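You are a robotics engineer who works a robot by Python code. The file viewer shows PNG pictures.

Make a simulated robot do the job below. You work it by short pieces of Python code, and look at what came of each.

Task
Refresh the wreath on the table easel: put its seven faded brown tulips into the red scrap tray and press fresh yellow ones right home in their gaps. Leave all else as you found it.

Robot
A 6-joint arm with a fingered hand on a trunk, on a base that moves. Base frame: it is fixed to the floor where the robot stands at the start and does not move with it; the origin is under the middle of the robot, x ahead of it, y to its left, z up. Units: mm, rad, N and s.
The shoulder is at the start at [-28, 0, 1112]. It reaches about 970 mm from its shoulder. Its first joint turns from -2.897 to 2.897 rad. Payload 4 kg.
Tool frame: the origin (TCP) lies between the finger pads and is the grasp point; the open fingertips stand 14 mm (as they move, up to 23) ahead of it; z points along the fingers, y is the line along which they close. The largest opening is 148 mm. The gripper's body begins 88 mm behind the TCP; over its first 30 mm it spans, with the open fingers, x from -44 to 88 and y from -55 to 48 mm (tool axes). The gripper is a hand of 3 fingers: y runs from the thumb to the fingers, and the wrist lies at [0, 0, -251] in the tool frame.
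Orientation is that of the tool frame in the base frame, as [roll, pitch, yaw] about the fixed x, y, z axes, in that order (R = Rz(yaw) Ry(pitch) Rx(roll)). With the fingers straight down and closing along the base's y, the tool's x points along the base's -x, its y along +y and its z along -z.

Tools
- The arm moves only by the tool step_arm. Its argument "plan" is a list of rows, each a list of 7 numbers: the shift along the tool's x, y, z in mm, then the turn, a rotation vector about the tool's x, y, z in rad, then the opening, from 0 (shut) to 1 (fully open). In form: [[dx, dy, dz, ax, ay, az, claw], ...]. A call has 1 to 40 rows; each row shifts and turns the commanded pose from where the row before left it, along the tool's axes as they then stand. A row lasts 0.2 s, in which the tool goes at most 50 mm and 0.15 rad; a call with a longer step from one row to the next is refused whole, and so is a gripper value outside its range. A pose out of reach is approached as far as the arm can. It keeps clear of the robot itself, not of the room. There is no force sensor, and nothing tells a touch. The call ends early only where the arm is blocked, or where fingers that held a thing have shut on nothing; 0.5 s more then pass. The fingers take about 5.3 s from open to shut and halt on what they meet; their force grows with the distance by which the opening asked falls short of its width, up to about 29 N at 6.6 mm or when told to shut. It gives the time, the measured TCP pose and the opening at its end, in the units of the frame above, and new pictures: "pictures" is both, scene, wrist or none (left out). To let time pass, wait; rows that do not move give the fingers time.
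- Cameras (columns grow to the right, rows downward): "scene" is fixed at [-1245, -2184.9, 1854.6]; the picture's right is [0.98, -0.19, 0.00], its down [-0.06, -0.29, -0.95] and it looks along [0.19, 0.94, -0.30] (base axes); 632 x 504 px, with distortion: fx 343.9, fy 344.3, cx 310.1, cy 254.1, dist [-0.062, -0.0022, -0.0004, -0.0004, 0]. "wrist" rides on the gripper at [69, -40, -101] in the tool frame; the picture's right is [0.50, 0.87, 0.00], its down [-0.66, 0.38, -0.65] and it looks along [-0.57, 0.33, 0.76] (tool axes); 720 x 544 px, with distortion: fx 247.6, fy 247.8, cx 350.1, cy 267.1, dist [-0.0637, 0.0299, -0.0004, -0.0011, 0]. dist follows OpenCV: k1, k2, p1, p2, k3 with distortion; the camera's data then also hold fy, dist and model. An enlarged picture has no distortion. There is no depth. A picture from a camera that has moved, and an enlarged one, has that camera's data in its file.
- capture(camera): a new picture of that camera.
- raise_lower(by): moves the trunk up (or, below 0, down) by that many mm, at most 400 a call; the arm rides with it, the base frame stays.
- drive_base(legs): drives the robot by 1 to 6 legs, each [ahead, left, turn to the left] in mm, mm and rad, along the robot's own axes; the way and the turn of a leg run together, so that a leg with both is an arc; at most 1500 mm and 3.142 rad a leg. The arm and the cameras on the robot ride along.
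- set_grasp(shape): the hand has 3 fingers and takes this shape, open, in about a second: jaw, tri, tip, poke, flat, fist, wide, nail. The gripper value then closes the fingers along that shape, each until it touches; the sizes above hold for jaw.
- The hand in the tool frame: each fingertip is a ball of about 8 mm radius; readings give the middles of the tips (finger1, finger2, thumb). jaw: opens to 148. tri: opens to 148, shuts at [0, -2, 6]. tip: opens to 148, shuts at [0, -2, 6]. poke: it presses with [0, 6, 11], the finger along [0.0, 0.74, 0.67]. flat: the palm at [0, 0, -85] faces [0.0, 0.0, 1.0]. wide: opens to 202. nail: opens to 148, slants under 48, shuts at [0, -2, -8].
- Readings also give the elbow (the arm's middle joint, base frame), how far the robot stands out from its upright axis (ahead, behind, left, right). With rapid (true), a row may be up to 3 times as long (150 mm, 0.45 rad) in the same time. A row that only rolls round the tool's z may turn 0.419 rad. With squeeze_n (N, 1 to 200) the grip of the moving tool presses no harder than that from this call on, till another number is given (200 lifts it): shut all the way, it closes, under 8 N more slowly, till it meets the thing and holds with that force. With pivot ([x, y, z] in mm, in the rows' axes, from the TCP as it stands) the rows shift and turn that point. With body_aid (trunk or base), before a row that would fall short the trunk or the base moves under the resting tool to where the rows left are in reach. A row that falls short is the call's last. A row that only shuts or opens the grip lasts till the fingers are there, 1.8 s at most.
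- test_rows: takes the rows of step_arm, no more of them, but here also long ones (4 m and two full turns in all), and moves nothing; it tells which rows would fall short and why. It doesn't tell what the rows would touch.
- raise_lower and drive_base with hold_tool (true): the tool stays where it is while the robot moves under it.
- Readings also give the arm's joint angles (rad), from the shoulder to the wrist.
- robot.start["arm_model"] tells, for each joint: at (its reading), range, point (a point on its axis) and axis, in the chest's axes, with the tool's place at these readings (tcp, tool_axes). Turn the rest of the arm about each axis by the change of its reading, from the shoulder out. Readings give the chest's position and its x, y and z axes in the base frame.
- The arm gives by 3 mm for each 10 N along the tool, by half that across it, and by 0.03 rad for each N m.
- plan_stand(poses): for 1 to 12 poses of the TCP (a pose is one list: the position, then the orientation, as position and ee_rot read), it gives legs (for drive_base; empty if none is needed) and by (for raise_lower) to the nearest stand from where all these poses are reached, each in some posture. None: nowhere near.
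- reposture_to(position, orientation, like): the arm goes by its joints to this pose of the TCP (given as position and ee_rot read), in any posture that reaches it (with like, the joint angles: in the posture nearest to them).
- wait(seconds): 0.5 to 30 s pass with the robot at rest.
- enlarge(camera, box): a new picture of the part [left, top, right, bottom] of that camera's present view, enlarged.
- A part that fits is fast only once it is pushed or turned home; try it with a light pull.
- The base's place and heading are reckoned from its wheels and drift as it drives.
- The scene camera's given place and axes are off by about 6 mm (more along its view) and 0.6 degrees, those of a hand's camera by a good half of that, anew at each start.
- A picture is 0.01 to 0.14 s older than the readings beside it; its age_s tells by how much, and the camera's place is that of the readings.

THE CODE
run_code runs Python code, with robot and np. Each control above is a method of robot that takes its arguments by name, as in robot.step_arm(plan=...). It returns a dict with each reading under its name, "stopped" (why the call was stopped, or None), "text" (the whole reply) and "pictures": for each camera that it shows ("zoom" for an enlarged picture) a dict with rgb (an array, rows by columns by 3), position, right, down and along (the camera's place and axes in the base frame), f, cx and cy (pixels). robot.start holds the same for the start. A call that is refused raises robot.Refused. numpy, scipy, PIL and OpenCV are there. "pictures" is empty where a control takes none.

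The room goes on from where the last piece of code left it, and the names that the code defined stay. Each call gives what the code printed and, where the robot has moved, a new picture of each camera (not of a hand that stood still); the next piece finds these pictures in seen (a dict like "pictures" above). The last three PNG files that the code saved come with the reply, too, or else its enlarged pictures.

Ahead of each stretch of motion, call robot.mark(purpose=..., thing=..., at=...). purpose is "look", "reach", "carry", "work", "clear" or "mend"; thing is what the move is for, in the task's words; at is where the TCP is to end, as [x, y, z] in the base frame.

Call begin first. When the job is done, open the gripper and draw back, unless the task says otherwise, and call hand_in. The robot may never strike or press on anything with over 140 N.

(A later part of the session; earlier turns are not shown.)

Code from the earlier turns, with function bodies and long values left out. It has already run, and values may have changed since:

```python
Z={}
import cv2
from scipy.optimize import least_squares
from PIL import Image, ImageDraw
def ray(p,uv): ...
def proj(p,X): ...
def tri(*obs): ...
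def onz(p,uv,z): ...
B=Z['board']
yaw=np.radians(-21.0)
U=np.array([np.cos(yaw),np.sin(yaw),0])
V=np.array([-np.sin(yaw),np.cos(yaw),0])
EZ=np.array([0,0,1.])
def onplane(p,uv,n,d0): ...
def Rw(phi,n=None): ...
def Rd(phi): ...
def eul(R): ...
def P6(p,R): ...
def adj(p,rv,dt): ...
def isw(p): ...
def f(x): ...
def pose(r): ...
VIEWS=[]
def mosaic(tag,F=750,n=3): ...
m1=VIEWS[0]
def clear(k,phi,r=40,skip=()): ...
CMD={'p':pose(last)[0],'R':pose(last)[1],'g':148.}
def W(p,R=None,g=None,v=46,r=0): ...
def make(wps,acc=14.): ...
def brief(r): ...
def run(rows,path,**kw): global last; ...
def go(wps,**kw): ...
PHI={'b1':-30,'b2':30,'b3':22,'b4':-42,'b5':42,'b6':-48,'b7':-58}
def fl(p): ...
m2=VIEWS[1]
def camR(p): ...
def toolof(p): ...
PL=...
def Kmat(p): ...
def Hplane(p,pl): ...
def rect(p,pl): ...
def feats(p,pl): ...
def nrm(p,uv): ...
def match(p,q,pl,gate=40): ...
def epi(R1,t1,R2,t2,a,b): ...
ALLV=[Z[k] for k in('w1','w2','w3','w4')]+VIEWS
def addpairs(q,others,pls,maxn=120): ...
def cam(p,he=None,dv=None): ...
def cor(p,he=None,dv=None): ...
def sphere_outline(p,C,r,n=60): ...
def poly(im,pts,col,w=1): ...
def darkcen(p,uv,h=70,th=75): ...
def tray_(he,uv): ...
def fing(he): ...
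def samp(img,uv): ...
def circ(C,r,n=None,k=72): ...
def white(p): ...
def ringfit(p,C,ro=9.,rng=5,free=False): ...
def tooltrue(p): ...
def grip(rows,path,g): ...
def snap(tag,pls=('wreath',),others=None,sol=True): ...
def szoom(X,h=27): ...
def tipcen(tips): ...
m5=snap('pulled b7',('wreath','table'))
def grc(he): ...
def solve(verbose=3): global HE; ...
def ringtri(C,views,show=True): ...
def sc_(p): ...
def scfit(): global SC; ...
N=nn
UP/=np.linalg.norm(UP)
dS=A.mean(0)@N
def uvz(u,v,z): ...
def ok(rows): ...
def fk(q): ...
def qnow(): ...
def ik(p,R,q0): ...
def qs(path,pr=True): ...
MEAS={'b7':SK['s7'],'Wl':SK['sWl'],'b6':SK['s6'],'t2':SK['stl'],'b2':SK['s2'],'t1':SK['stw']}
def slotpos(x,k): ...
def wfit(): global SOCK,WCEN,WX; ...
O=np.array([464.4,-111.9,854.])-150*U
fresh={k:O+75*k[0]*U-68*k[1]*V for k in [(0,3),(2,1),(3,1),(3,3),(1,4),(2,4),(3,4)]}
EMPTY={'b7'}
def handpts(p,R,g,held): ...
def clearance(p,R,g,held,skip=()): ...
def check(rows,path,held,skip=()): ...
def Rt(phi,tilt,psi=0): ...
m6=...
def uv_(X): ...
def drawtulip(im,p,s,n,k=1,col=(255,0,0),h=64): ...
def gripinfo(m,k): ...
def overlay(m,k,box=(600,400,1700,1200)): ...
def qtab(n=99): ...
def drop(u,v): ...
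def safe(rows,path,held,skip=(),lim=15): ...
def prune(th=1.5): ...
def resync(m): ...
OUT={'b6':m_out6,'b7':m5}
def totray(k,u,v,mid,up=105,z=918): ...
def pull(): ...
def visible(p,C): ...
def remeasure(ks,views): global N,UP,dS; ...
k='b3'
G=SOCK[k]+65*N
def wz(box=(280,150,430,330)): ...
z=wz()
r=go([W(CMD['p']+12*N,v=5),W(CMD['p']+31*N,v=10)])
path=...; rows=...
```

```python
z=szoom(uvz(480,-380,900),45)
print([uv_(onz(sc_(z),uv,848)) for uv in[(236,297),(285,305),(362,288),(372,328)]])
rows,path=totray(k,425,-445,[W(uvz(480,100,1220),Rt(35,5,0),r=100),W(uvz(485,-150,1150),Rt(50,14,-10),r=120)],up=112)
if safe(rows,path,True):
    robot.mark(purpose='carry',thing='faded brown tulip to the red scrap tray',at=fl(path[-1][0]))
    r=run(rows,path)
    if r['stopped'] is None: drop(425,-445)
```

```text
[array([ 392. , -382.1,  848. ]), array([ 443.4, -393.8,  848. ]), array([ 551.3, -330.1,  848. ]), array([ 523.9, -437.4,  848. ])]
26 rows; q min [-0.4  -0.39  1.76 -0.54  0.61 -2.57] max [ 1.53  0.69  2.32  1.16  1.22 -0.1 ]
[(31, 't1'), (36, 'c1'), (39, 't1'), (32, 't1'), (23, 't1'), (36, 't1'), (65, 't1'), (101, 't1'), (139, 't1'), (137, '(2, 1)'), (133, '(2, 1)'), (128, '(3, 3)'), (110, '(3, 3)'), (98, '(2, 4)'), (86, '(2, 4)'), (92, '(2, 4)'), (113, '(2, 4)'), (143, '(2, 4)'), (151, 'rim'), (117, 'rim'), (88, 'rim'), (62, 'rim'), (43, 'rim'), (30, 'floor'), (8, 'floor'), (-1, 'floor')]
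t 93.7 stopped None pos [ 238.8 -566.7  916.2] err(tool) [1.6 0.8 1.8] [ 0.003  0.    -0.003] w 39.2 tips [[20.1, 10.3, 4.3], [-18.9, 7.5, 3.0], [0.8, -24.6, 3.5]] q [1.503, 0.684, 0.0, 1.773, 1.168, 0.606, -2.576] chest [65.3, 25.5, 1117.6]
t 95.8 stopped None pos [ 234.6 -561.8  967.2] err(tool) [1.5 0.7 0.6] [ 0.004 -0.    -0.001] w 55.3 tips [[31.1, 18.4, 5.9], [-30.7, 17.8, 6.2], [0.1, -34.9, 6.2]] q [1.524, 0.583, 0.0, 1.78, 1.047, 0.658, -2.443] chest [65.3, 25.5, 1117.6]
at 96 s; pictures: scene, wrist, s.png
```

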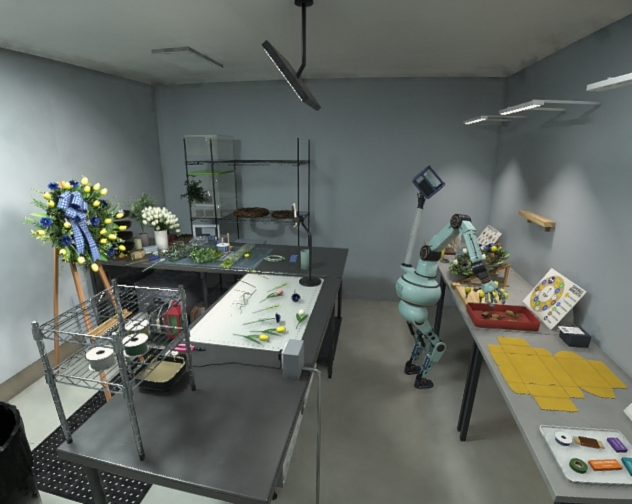

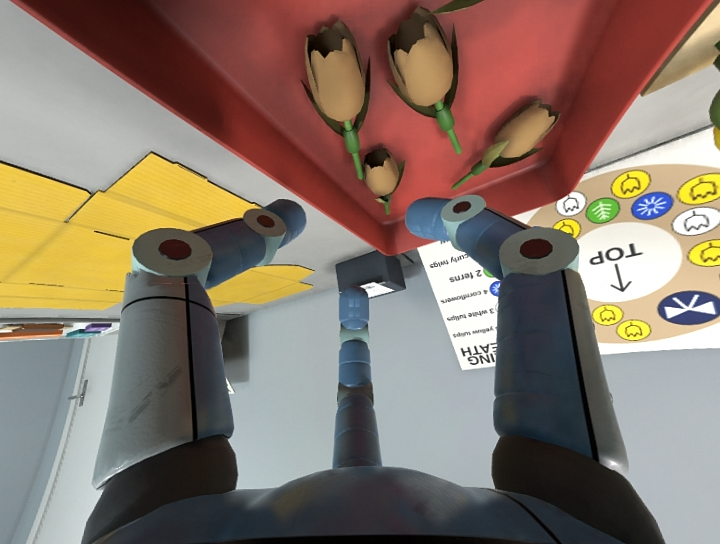

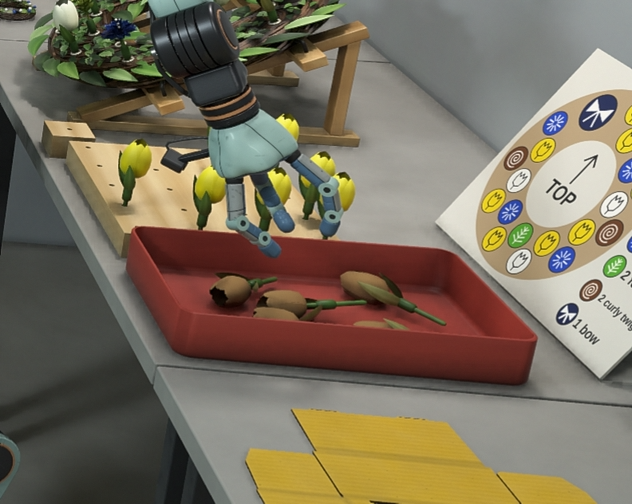

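```python
k='b2';G=slotpos(WX,k)+64*N
rows,path=make([W(uvz(450,-300,1070),Rt(55,22,-15),g=48,r=110),W(uvz(530,50,1165),Rt(38,20,-5),r=150),W(G+85*N,Rw(PHI[k]),r=45),W(G+40*N,v=28),W(G,v=16)])
robot.mark(purpose='reach',thing='faded brown tulip',at=fl(G))
def pull():
    robot.mark(purpose='work',thing='faded brown tulip',at=fl(CMD['p']+44*N))
    r=go([W(CMD['p']+18*N,v=4.5),W(CMD['p']+44*N,v=10)]);print(tipcen(r['fingertips']));return r['stopped'] is None
if safe(rows,path,False,skip=(k,),lim=-8):
    run(*grip(rows,path,0))
    m=snap('grip '+k,('wreath',),others=[m1,OUT['b3'],Z['w3']]);prune();gripinfo(m,k)
    if pull():
        EMPTY.add(k)
        m=snap('out '+k,('wreath',),others=[m1,OUT['b3'],VIEWS[-1],Z['w3']]);prune();OUT[k]=m;overlay(m,k,(400,100,1900,1100))
        rows,path=totray(k,465,-335,[W(uvz(530,20,1220),Rt(38,20,-5),r=120)],up=90)
        print(safe(rows,path,True))
```

```text
22 rows; q min [-0.01 -0.18  1.78 -0.26  0.57 -2.41] max [ 1.52  0.57  2.07  1.02  0.82 -0.5 ]
[(81, 'rim'), (102, 'rim'), (121, '(1, 4)'), (113, '(1, 4)'), (105, '(2, 4)'), (104, '(2, 4)'), (114, '(2, 4)'), (125, '(2, 4)'), (138, '(2, 4)'), (161, '(2, 4)'), (164, '(2, 1)'), (167, 't1'), (140, 't1'), (116, 't1'), (97, 't1'), (82, 'Wr'), (59, 'Wr'), (39, 'Wr'), (24, 'Wr'), (17, 'Wr'), (10, 'Wr'), (9, 'Wr')]
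t 102.2 stopped None pos [ 603.1  -12.9 1071.8] err(tool) [1.7 0.9 2.7] [-0.    -0.002  0.003] w 41.0 tips [[22.2, 10.5, 4.0], [-23.7, 11.4, 5.0], [0.1, -23.6, 3.5]] q [0.0, 0.049, 0.0, 2.0, -0.271, 0.569, -0.482] chest [65.8, 24.7, 1116.8]
HE [6.385 1.867 3.674] [-4.85  -0.305  7.954] sd [0.684 0.917 0.948] [0.242 0.189 1.459]
16 grip b3 [ 0.  -0.4 -0.6] [-1.1 -0.9 -0.1]
17 out b3 [ 0.4 -0.4 -0.4] [1.5 0.3 0.7]
18 grip b2 [ 0.6 -0.1  0.4] [-0.3  1.7 -0.5]
pairs [(1, 18, 20, 0.32), (17, 18, 44, 0.24), (0, 18, 20, 0.53)]
cam-derived minus cmd (tool) [-0.677 -0.563  2.758] [ 1.02  -2.909  4.874]
tipcen [-0.94   1.285 24.907] rel socket (UP,V,N) [ 0.542  0.821 55.368] socket in tool [-0.809  0.23  61.068]
t 104.7 stopped None pos [ 584.9   -7.5 1113.5] err(tool) [ 1.3 -0.5  0.9] [-0.002 -0.003  0.003] w 41.2 tips [[20.9, 10.6, 4.1], [-23.3, 13.4, 5.2], [0.1, -23.6, 3.5]] q [-0.017, -0.042, 0.0, 1.986, -0.246, 0.674, -0.501] chest [65.3, 23.6, 1116.6]
[-1.894  1.038 24.719]
HE [6.442 2.183 3.048] [-4.878 -0.373  7.847] sd [0.676 0.881 0.888] [0.236 0.186 1.453]
17 out b3 [ 0.4 -0.5 -0.5] [1.6 0.1 0.7]
18 grip b2 [1.1 0.  1. ] [-0.   1.6 -0.5]
19 out b2 [-0.8  0.4  0.2] [-1.   0.5 -0.4]
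pairs [(1, 19, 38, 0.41), (17, 19, 30, 0.34), (18, 19, 120, 0.28), (0, 19, 17, 0.46)]
cam-derived minus cmd (tool) [0.225 0.978 1.09 ] [ 0.188 -0.797  4.548]
21 rows; q min [-0.03 -0.22  1.9  -0.24  0.47 -2.73] max [ 1.35  0.53  2.05  1.46  0.95 -0.52]
[(33, 'c4'), (36, 'c4'), (48, 'c4'), (85, 'Wr'), (114, 't1'), (145, 't1'), (158, '(3, 1)'), (150, '(3, 1)'), (149, '(3, 3)'), (122, '(3, 3)'), (106, '(3, 3)'), (91, '(3, 4)'), (83, '(3, 4)'), (87, '(3, 4)'), (95, '(3, 4)'), (93, 'rim'), (82, 'rim'), (62, 'floor'), (32, 'floor'), (8, 'floor'), (-1, 'floor')]
True
at 105 s; pictures: scene, wrist, m.png
```

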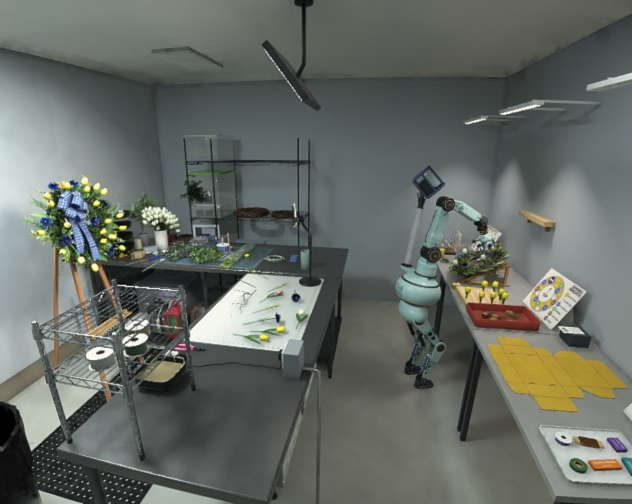

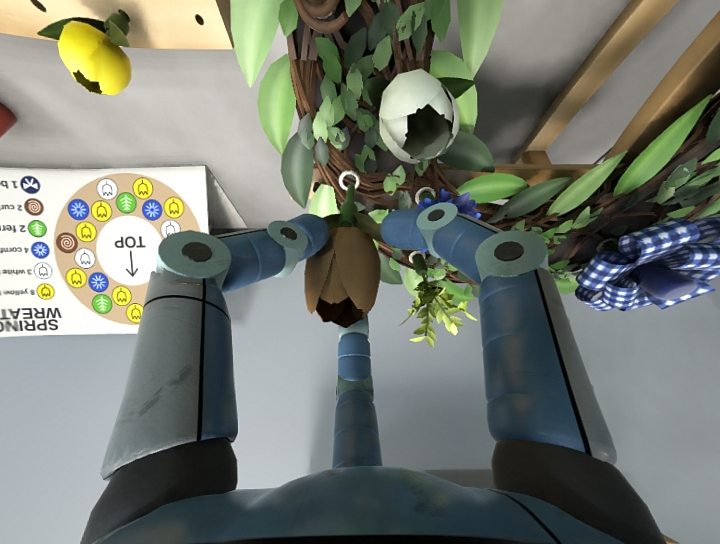

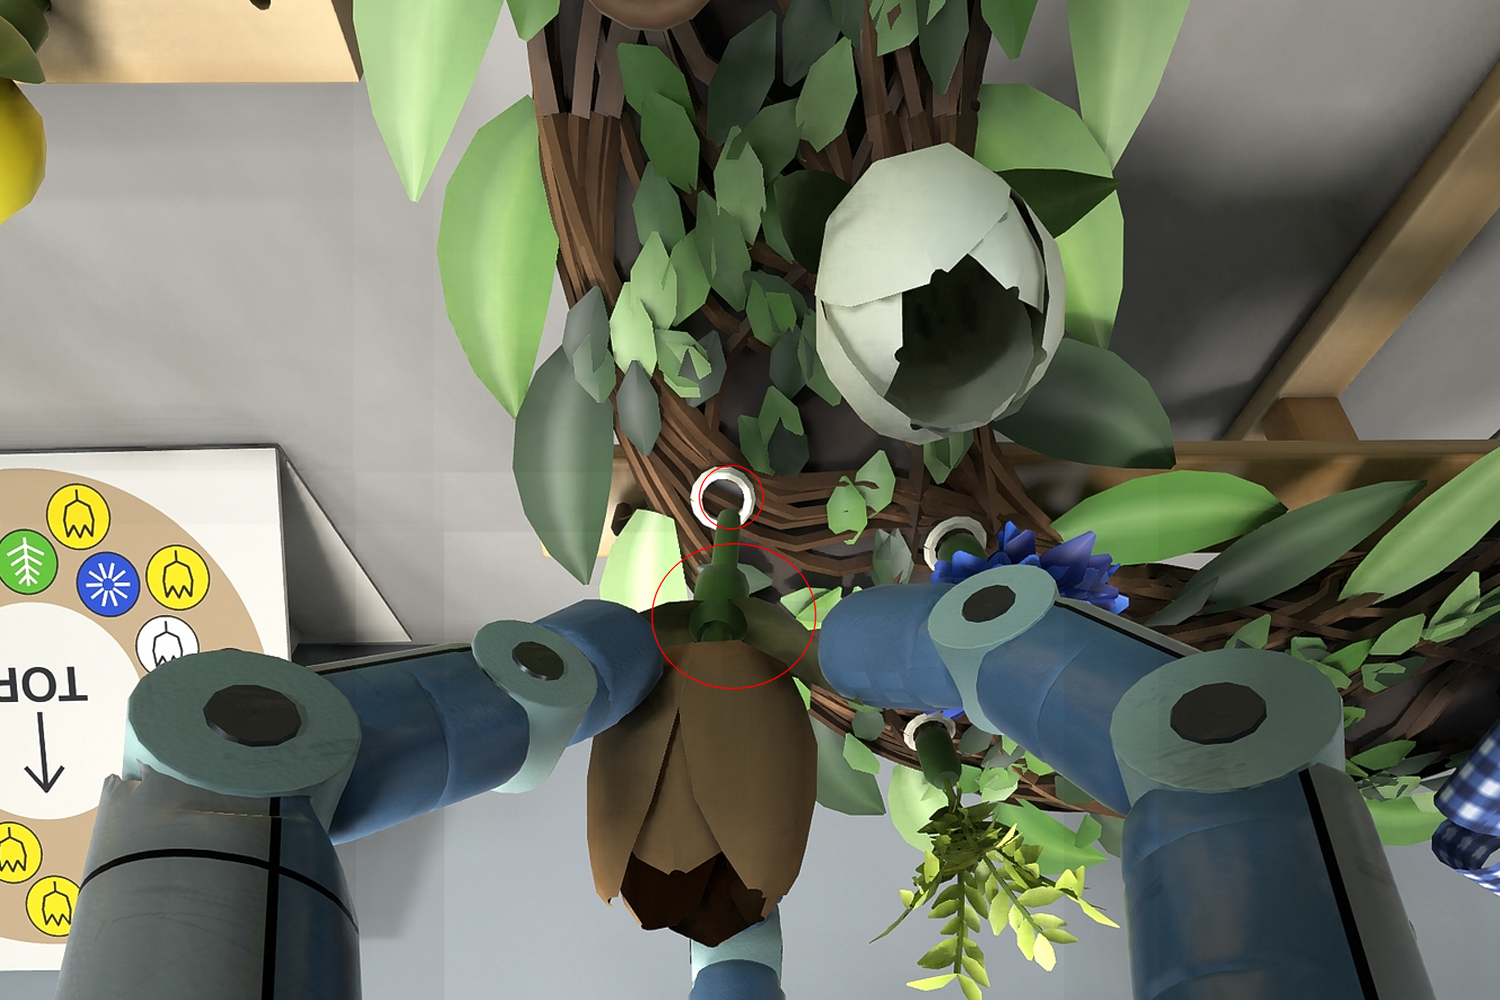

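```python
robot.mark(purpose='carry',thing='faded brown tulip to the red scrap tray',at=fl(path[-1][0]))
r=run(rows,path)
if r['stopped'] is None: drop(465,-335)
```

```text
t 109.3 stopped None pos [ 313.7 -479.2  917. ] err(tool) [ 0.6 -0.7  0.6] [ 0.003 -0.001 -0.002] w 41.5 tips [[20.9, 10.6, 4.1], [-23.0, 12.9, 4.2], [0.1, -23.6, 3.5]] q [1.319, 0.529, 0.0, 2.046, 1.459, 0.473, -2.738] chest [65.2, 23.7, 1116.6]
t 111.3 stopped None pos [ 308.9 -472.2  965.5] err(tool) [ 3.4 -1.9  0.6] [ 0.003 -0.001 -0.002] w 55.9 tips [[30.6, 18.1, 6.1], [-31.0, 17.5, 6.5], [0.1, -35.9, 6.3]] q [1.342, 0.41, 0.0, 2.059, 1.255, 0.508, -2.529] chest [65.1, 23.6, 1116.6]
at 111 s; pictures: scene, wrist, s.png
```

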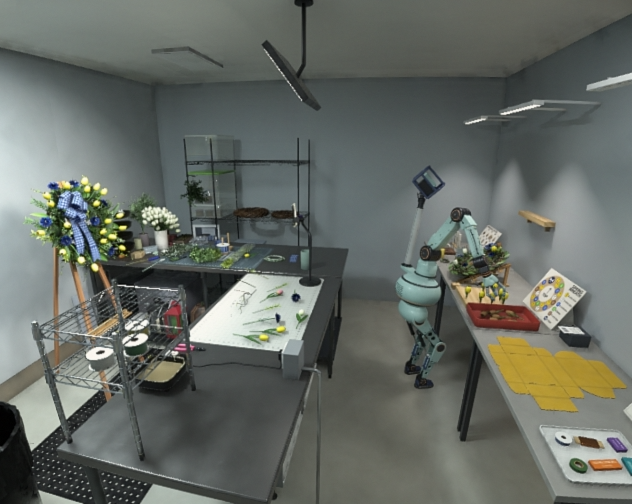

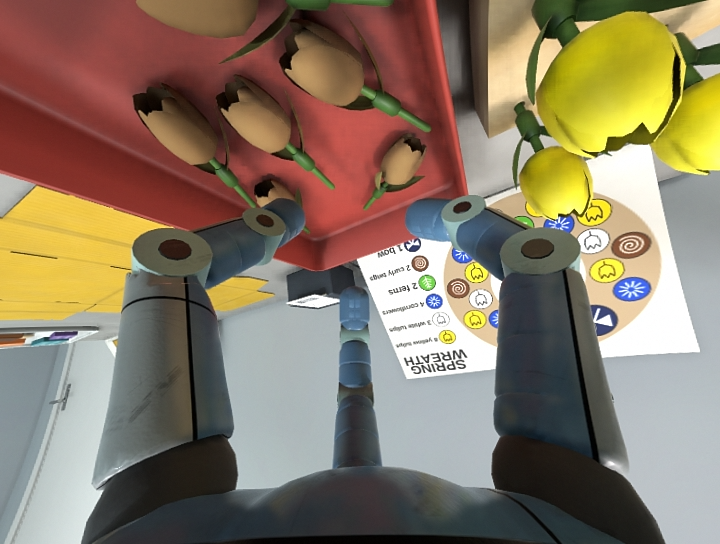

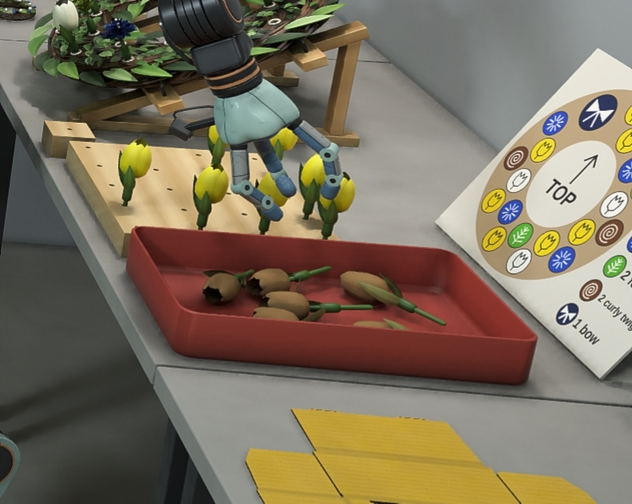

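```python
mB1=snap('tray6',None)
k='b1';PHI['b1']=88;G=slotpos(WX,k)+65*N
rows,path=make([W(uvz(490,-240,1090),Rt(62,26,-12),g=48,r=90),W(uvz(570,160,1215),Rt(80,22,-3),r=150),W(G+85*N,Rw(PHI[k]),r=45),W(G+40*N,v=28),W(G,v=16)])
robot.mark(purpose='reach',thing='faded brown tulip',at=fl(G))
if safe(rows,path,False,skip=(k,),lim=-8):
    run(*grip(rows,path,0))
    m=snap('grip '+k,('wreath',),others=[m1,OUT['b2'],OUT['b4']]);prune();gripinfo(m,k);overlay(m,k,(400,100,1900,1100))
```

```text
cam-derived minus cmd (tool) [ 2.909 -2.417  0.337] [ 2.538  0.167 -1.137]
24 rows; q min [-0.26 -0.16  1.25 -0.31  0.51 -2.45] max [1.33 0.44 2.05 1.2  1.09 0.68]
[(54, '(2, 4)'), (55, '(2, 4)'), (65, '(2, 4)'), (86, '(2, 4)'), (107, '(2, 4)'), (124, '(2, 4)'), (146, '(2, 4)'), (162, '(3, 3)'), (179, '(2, 1)'), (182, '(2, 1)'), (169, 't1'), (158, 'f2'), (125, 'f2'), (97, 'f2'), (71, 'f2'), (56, 'f2'), (53, 'f2'), (49, 'f2'), (51, 'Y'), (39, 'Y'), (26, 'Y'), (20, 'Y'), (13, 'Y'), (11, 'Y')]
t 119.3 stopped None pos [ 755.9  108.5 1117.3] err(tool) [-1.2 -1.6  2.7] [ 0.    -0.    -0.001] w 28.7 tips [[22.7, 10.8, 4.7], [-22.5, 10.5, 5.4], [-0.7, -14.5, 4.3]] q [-0.23, 0.433, 0.0, 1.276, -0.318, 0.958, 0.689] chest [65.5, 23.6, 1116.6]
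HE [6.506 2.295 2.821] [-4.951 -0.37   7.904] sd [0.666 0.83  0.822] [0.21  0.182 1.452]
18 grip b2 [1. 0. 1.] [ 0.   1.6 -0.5]
19 out b2 [-0.8  0.3  0.2] [-0.9  0.4 -0.3]
21 grip b1 [ 0.2 -0.1 -0.1] [-0.2 -0.2 -0.4]
pairs [(1, 21, 38, 0.21)]
cam-derived minus cmd (tool) [-1.007 -1.449  1.269] [-1.518  0.521 -0.094]
tipcen [ 0.116  8.216 22.731] rel socket (UP,V,N) [ 6.488 -1.004 57.762] socket in tool [ 1.187  1.674 63.453]
at 119 s; pictures: scene, wrist, m.png
```

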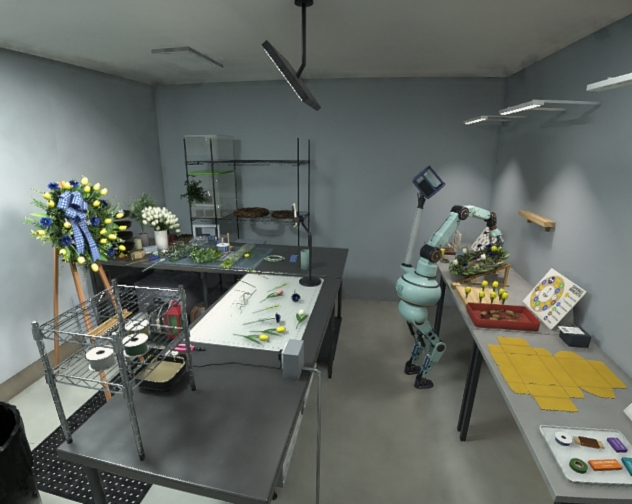

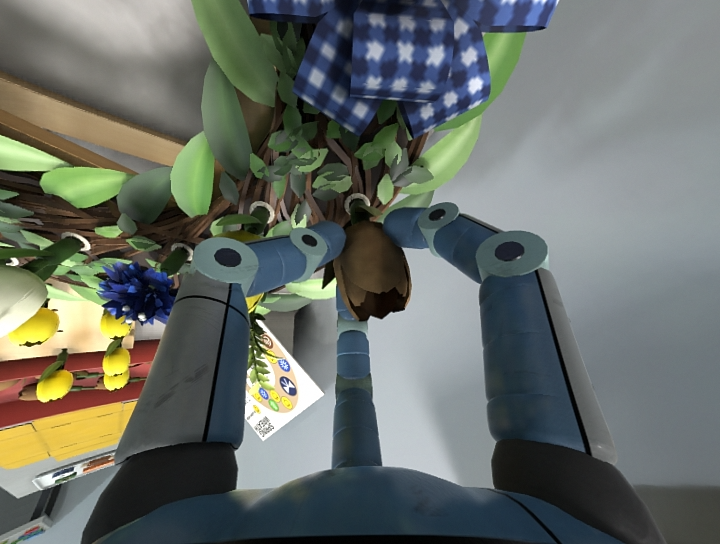

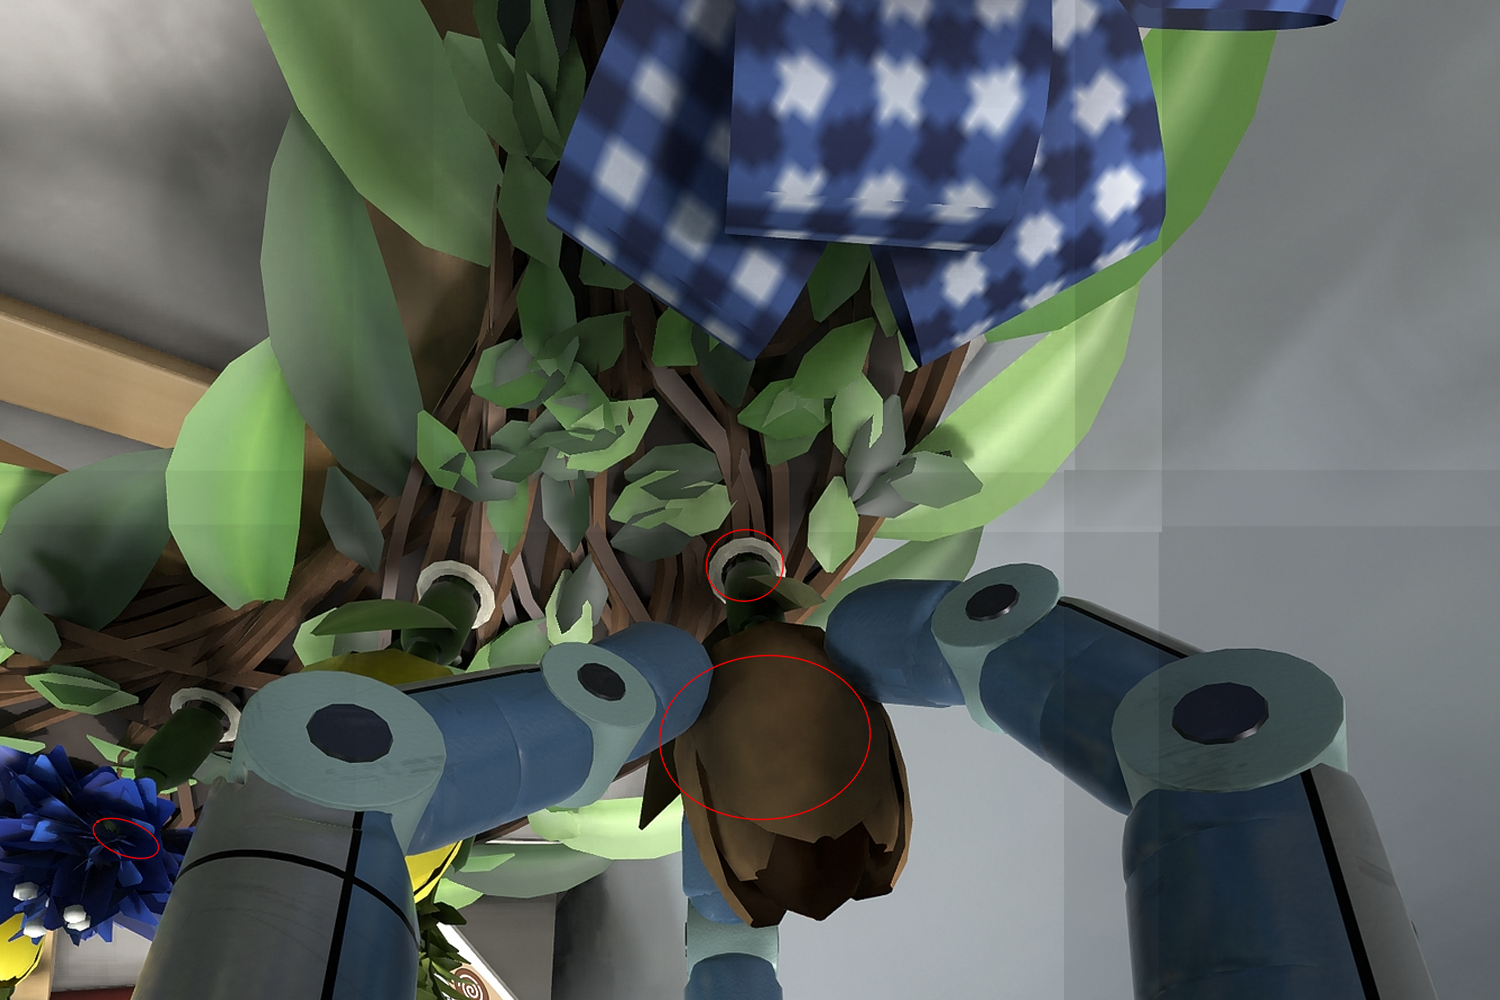

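```python
rf=ringfit(m,SOCK[k],ro=8.8,rng=3);t,R=tooltrue(m);e=R.T@(rf[0]-t);print(e,rf[2])
G2=CMD['p']+R@[e[0],e[1]+1.8,0]
robot.mark(purpose='mend',thing='faded brown tulip',at=fl(G2))
rows,path=make([W(G2,g=44,v=6)])
rows=[[0,0,0,0,0,0,44/148]]+rows
run(*grip(rows,path,0))
m=snap('regrip '+k,('wreath',),others=[m1,m5,OUT['b2']]);prune();gripinfo(m,k);overlay(m,k,(400,100,1900,1100))
```

```text
[-0.123  3.014 63.451] 72.98646545410156
t 121.7 stopped None pos [ 760.   108.9 1120.1] err(tool) [ 0.7 -1.8  1.6] [-0.001 -0.002  0.   ] w 32.0 tips [[18.9, 12.8, 4.4], [-18.5, 12.4, 5.5], [0.0, -21.6, 4.9]] q [-0.227, 0.443, 0.0, 1.251, -0.314, 0.97, 0.681] chest [65.4, 23.6, 1116.6]
HE [6.487 2.431 2.679] [-4.985 -0.357  7.931] sd [0.659 0.803 0.788] [0.195 0.18  1.451]
19 out b2 [-0.8  0.3  0.2] [-0.9  0.5 -0.3]
21 grip b1 [ 0.2 -0.1 -0.2] [-0.2 -0.1 -0.4]
22 regrip b1 [-0.2  0.1  0.3] [ 0.  -0.3  0.1]
pairs [(1, 22, 25, 0.18)]
cam-derived minus cmd (tool) [ 0.09  -2.071  2.704] [-2.694  0.625 -0.052]
tipcen [ 0.328  0.612 22.214] rel socket (UP,V,N) [ 3.51   0.02  56.657] socket in tool [ 0.285 -3.054 62.347]
at 122 s; pictures: scene, wrist, m.png
```

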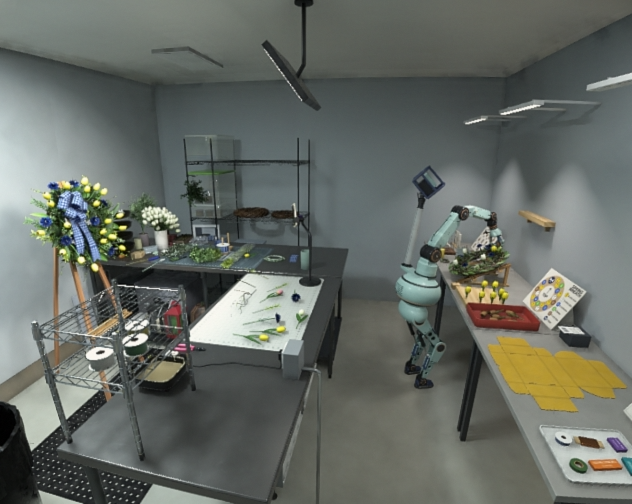

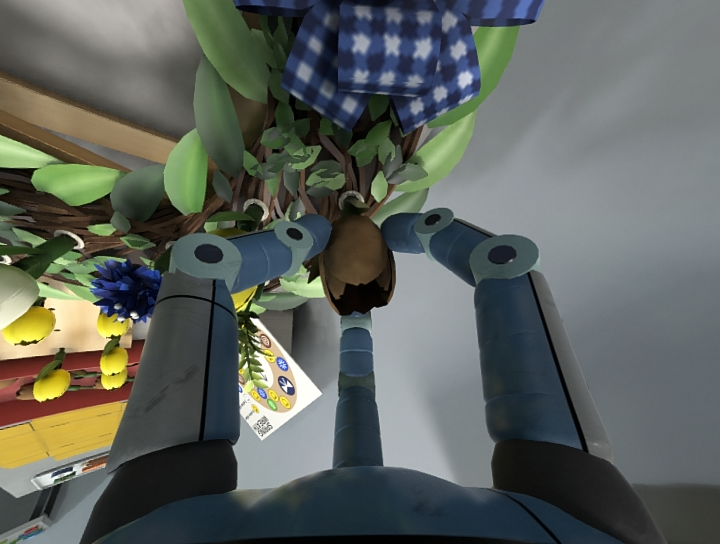

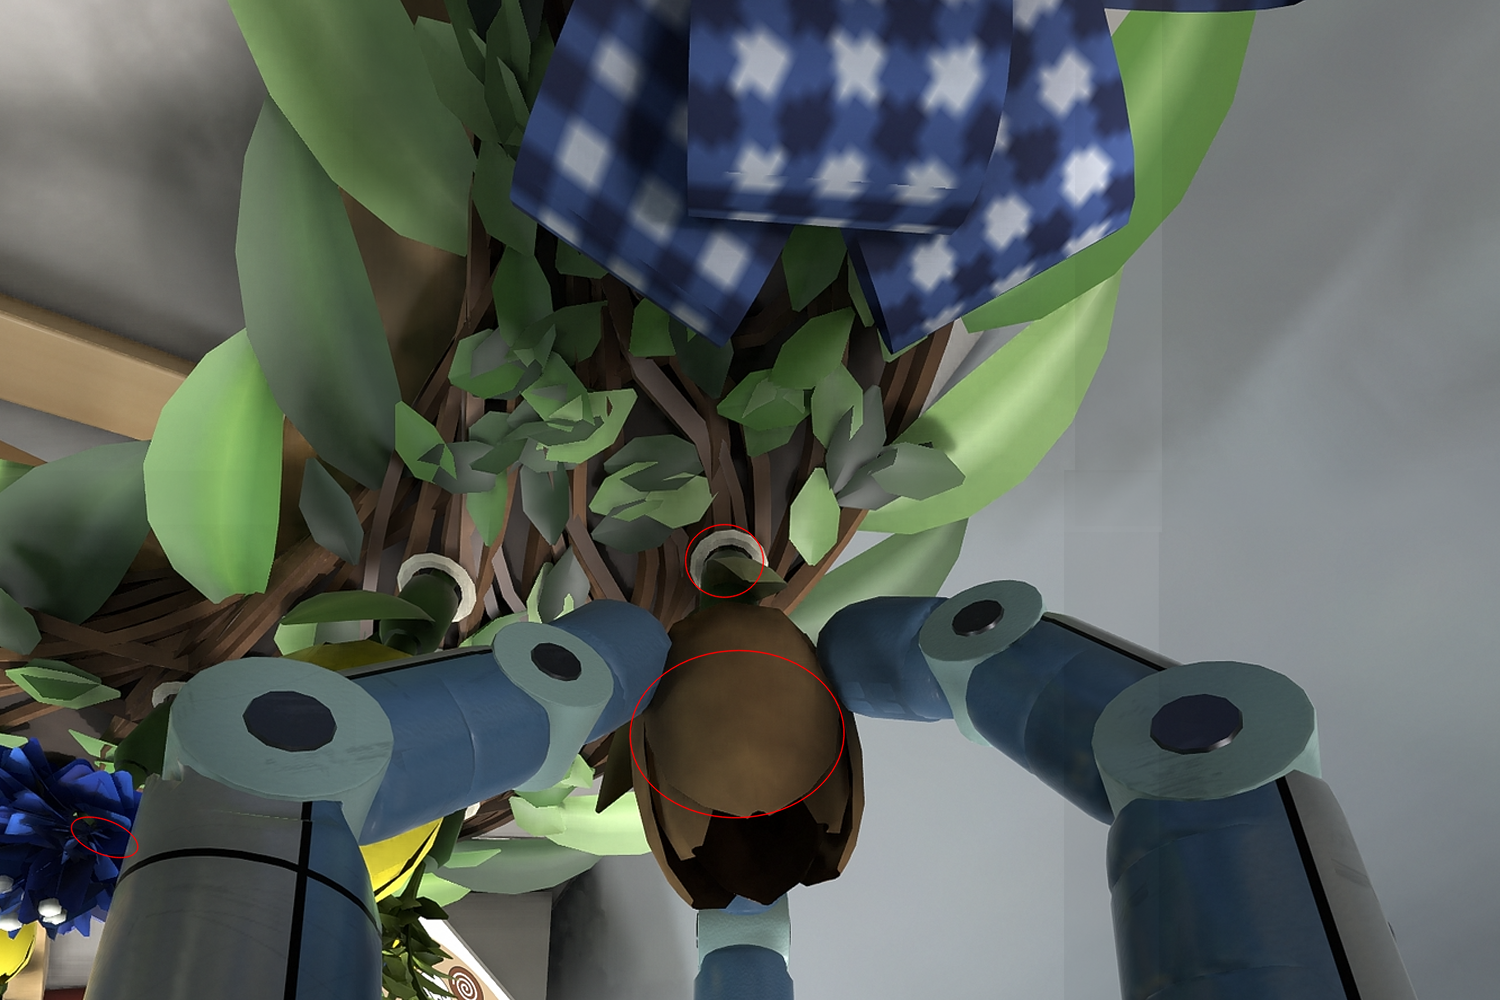

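```python
if pull():
    EMPTY.add(k)
    m=snap('out '+k,('wreath',),others=[m1,m5,m2,OUT['b2'],VIEWS[-1]]);prune();OUT[k]=m;overlay(m,k,(400,100,1900,1100))
PL['tray']=(uvz(480,-350,848),U,V,220,200,0.5)
im=rect({**cor(mB1)},'tray')
for u in range(300,700,50):
    y=int((700-u)*2);cv2.line(im,(0,y),(800,y),(255,255,255));cv2.putText(im,str(u),(0,y),0,.5,(0,255,255))
for v in range(-500,-150,50):
    x=int((-150-v)*2);cv2.line(im,(x,0),(x,880),(255,255,255));cv2.putText(im,str(v),(x,15),0,.5,(0,255,255))
Image.fromarray(im).save('t.png')
```

```text
t 124.2 stopped None pos [ 744.8  115.6 1162.3] err(tool) [1.5 0.2 0.3] [-0.002 -0.003 -0.001] w 32.4 tips [[19.3, 11.4, 5.2], [-18.5, 12.4, 5.5], [0.1, -21.7, 4.9]] q [-0.25, 0.387, 0.0, 1.229, -0.311, 1.052, 0.677] chest [65.2, 23.6, 1116.6]
[ 0.096  0.421 22.121]
HE [6.65  2.437 2.771] [-4.998 -0.353  7.863] sd [0.636 0.773 0.747] [0.184 0.175 1.448]
21 grip b1 [ 0.2 -0.1 -0.2] [-0.2 -0.1 -0.4]
22 regrip b1 [-0.2  0.4  0.6] [-0.2 -0.3  0.1]
23 out b1 [ 0.2 -0.4  0. ] [0.2 0.1 0.1]
pairs [(1, 23, 25, 0.17), (5, 23, 24, 0.15), (2, 23, 34, 0.19), (22, 23, 120, 0.19)]
cam-derived minus cmd (tool) [-0.007 -0.478  1.234] [-3.576  0.293 -0.65 ]
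at 124 s; pictures: scene, wrist, m.png, t.png
```

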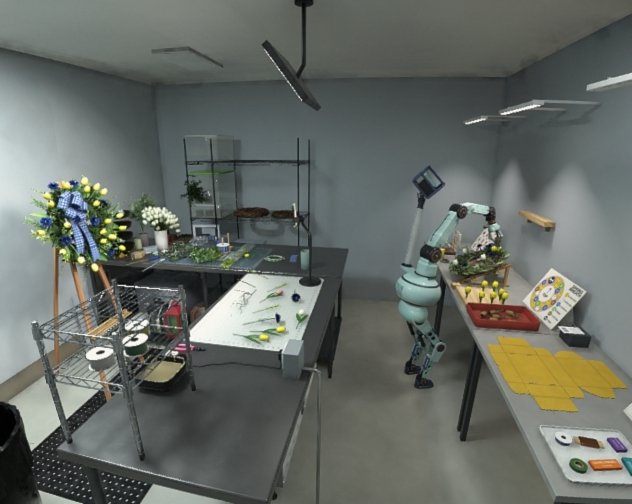

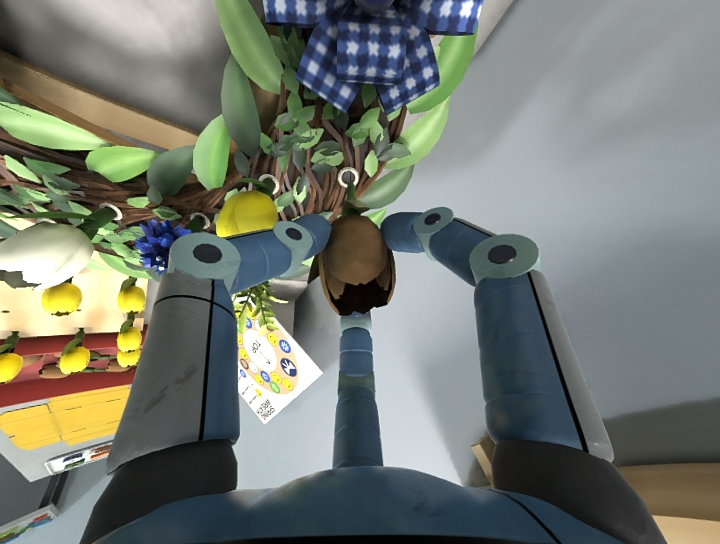

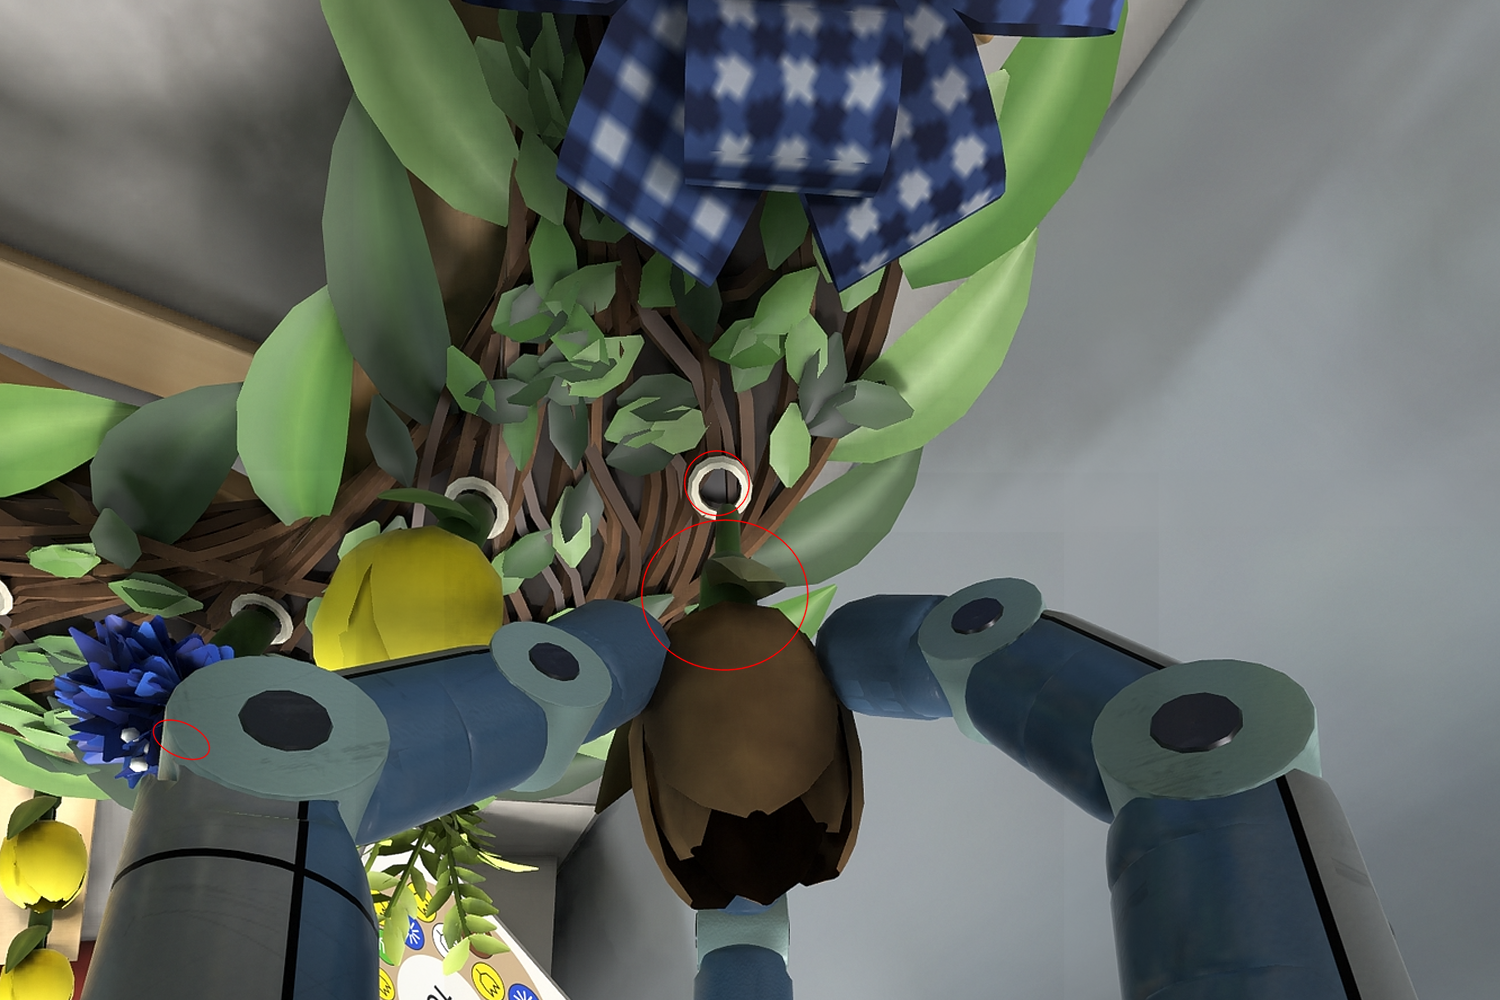

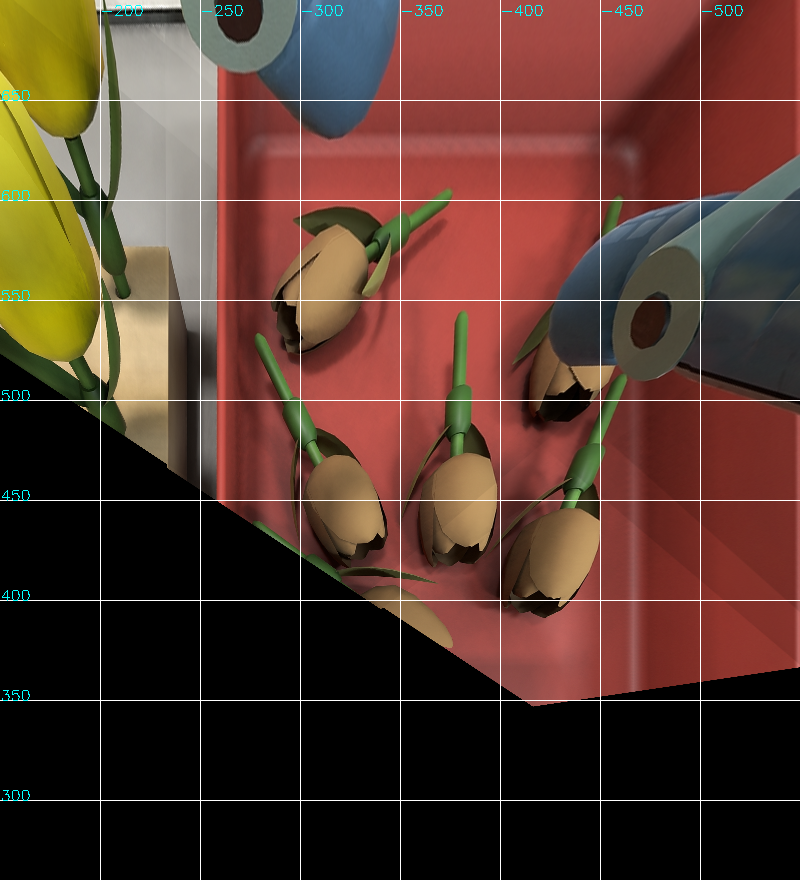

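```python
RTRAY=Rt(80,32,-15)
rows,path=totray(k,580,-397,[W(uvz(560,130,1265),Rt(85,22,-3),r=150)],up=100,z=917)
if safe(rows,path,True):
    robot.mark(purpose='carry',thing='faded brown tulip to the red scrap tray',at=fl(path[-1][0]))
    r=run(rows,path)
    if r['stopped'] is None: drop(580,-397)
```

```text
27 rows; q min [-0.28 -0.14  1.18 -0.3   0.49 -1.81] max [1.24 0.74 1.84 1.03 1.22 0.67]
[(41, 'Y'), (48, 'Y'), (46, 'Y'), (45, 'Y'), (21, 'f2'), (21, 'f2'), (47, 'f2'), (83, 'f2'), (123, 'f2'), (164, 'f2'), (192, '(3, 1)'), (177, '(3, 1)'), (170, '(3, 1)'), (155, '(3, 3)'), (137, '(3, 3)'), (127, '(3, 4)'), (114, '(3, 4)'), (116, '(3, 4)'), (130, '(3, 4)'), (127, 'rim'), (103, 'rim'), (80, 'rim'), (57, 'rim'), (39, 'rim'), (30, 'floor'), (7, 'floor'), (-2, 'floor')]
t 130.1 stopped None pos [ 399.9 -578.2  915.2] err(tool) [ 0.8 -0.3  1.7] [-0.002  0.003  0.001] w 32.2 tips [[19.3, 11.4, 5.2], [-18.8, 10.5, 5.5], [0.1, -21.7, 4.9]] q [1.215, 0.74, 0.0, 1.58, 1.033, 0.496, -1.82] chest [65.2, 23.5, 1116.6]
t 132.4 stopped None pos [ 396.3 -572.9  967.5] err(tool) [1.2 0.2 0.4] [-0.003  0.003 -0.   ] w 57.6 tips [[30.8, 17.5, 5.0], [-31.0, 18.9, 4.9], [0.0, -35.9, 4.6]] q [1.232, 0.641, 0.0, 1.593, 0.916, 0.553, -1.696] chest [65.1, 23.6, 1116.6]
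at 132 s; pictures: scene, wrist, s.png
```

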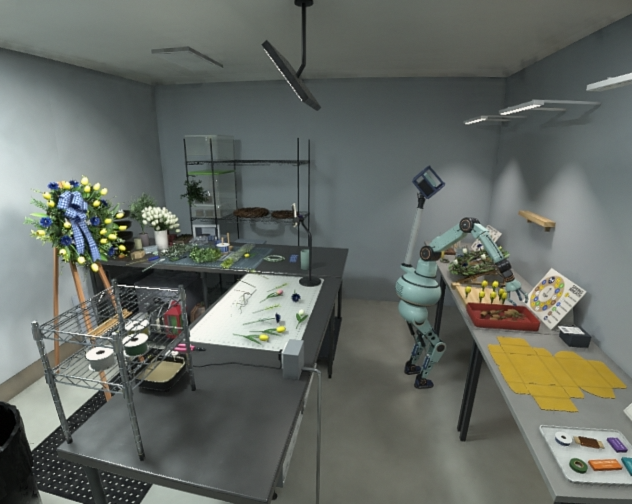

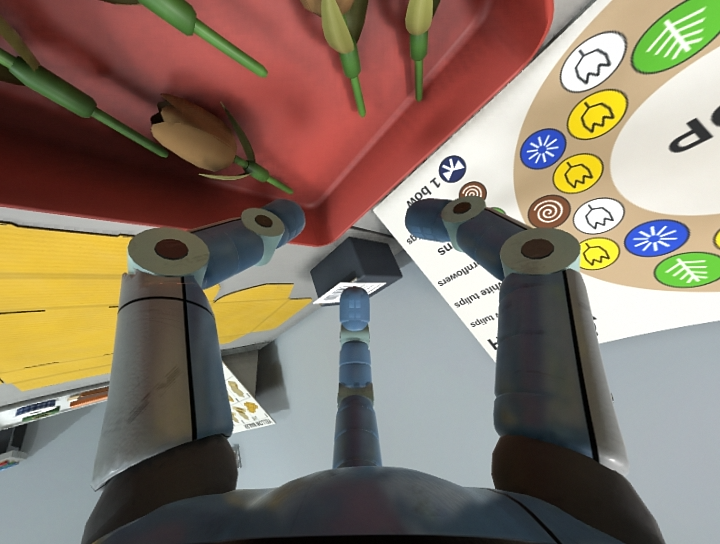

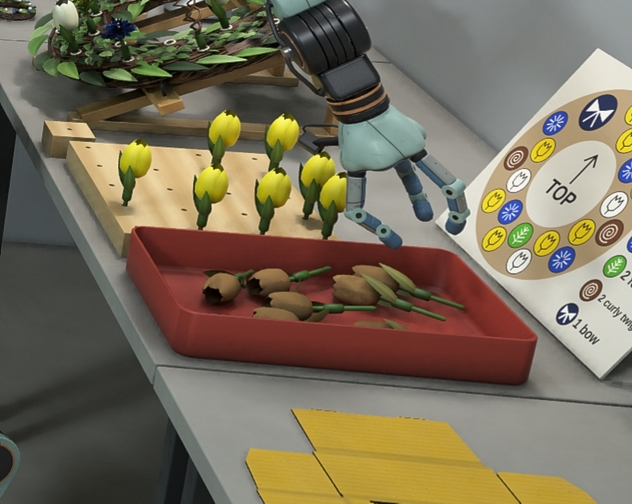

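```python
BV=[OUT['b4'],OUT['b3'],OUT['b2'],OUT['b1'],OUT['b5'],Z['w4'],mB1]
def gridp(x,i,j):
    c,s=np.cos(x[3]),np.sin(x[3]);return np.array(x[:3])+i*x[4]*np.array([c,s,0])-j*x[5]*np.array([-s,c,0])
BX=np.r_[O,yaw,75,68]
def holefit(p,C):
    q=cor(p);g=np.arange(-9,9.01,.25);a,b=np.meshgrid(g,g);P=C+a[...,None]*U+b[...,None]*V
    uv=proj(q,P.reshape(-1,3)).reshape(*a.shape,2);I=np.stack([samp(p['rgb'][...,c].astype(np.float32),uv) for c in range(3)],-1)
    edge=np.r_[I[0],I[-1],I[:,0],I[:,-1]]
    if edge[:,0].min()<130 or (edge[:,0]-edge[:,2]).min()<12 or edge[:,2].min()<60: return None
    mk=I[...,0]<.62*np.median(edge[:,0]);ar=mk.sum()/16
    if not 20<ar<70: return None
    return proj(q,P[mk].mean(0)),ar
def boardfit():
    global BX,fresh
    ob=[]
    for p in BV:
        for i in range(4):
            for j in range(5):
                C=gridp(BX,i,j)
                if visible(p,C):
                    h=holefit(p,C)
                    if h: ob.append((cor(p),i,j,h[0],p['tag'],h[1]))
    def e(x):
        out=[]
        for q,i,j,uv,_,_ in ob:
            o,d=ray(q,uv);out+=list(np.cross(gridp(x,i,j)-o,d))
        return out
    s=least_squares(e,BX,x_scale=[1,1,1,.01,.3,.3],loss='soft_l1',f_scale=.5);BX=s.x;print(BX,np.degrees(BX[3]))
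    print([(o[4],o[1],o[2],round(np.sqrt(o[5]/np.pi)*2,1),round(float(np.linalg.norm(r)),1)) for o,r in zip(ob,s.fun.reshape(-1,3))])
    fresh={k:gridp(BX,*k) for k in fresh}
boardfit()
def crop(p,C,half=70,sz=400,draw=None):
    q=cor(p) if 'grp' in p else sc_(p);d=C-q['position'];l=np.linalg.norm(d);d/=l;r=np.cross(d,EZ);r/=np.linalg.norm(r);dn=np.cross(d,r)
    v=dict(position=q['position'],right=r,down=dn,along=d,f=sz/2*l/half,cx=sz/2,cy=sz/2)
    Hm=Kmat(q)@camR(q).T@camR(v)@np.linalg.inv(Kmat(v));v['rgb']=cv2.warpPerspective(p['rgb'],Hm,(sz,sz),flags=cv2.INTER_CUBIC|cv2.WARP_INVERSE_MAP)
    return v
ims=[];CR=[]
for p,kk in [(OUT['b3'],(3,1)),(OUT['b4'],(3,1)),(OUT['b1'],(3,1)),(OUT['b2'],(3,1)),(B,(3,1)),(mB1,(3,4)),(OUT['b3'],(2,1)),(OUT['b4'],(0,3))]:
    v=crop(p,fresh[kk]+45*EZ,55);CR.append(v);im=v['rgb'].copy();drawtulip(im,v,fresh[kk],EZ,h=66);ims.append(im)
Image.fromarray(np.vstack([np.hstack(ims[:4]),np.hstack(ims[4:])])).save('m.png')
```

```text
[323.149 -60.486 854.283  -0.368  74.82   67.832] -21.079250698617187
[('out b4', 0, 0, np.float64(7.2), 0.2), ('out b4', 0, 1, np.float64(7.1), 0.2), ('out b4', 0, 2, np.float64(7.1), 0.1), ('out b4', 3, 2, np.float64(7.0), 0.1), ('out b3', 2, 0, np.float64(7.2), 0.1), ('out b3', 3, 0, np.float64(7.2), 0.0), ('out b2', 3, 0, np.float64(7.2), 0.3), ('out b1', 1, 3, np.float64(7.1), 0.9), ('out b5', 1, 0, np.float64(7.0), 0.1), ('out b5', 1, 1, np.float64(6.9), 0.2), ('out b5', 2, 0, np.float64(5.5), 0.9), ('out b5', 2, 2, np.float64(6.8), 0.2), ('out b5', 2, 3, np.float64(6.6), 0.3), ('out b5', 3, 2, np.float64(6.9), 0.2), ('w4', 1, 0, np.float64(7.2), 0.2), ('w4', 2, 0, np.float64(7.2), 0.2), ('w4', 3, 0, np.float64(7.1), 0.2)]
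at 132 s; pictures: m.png
```

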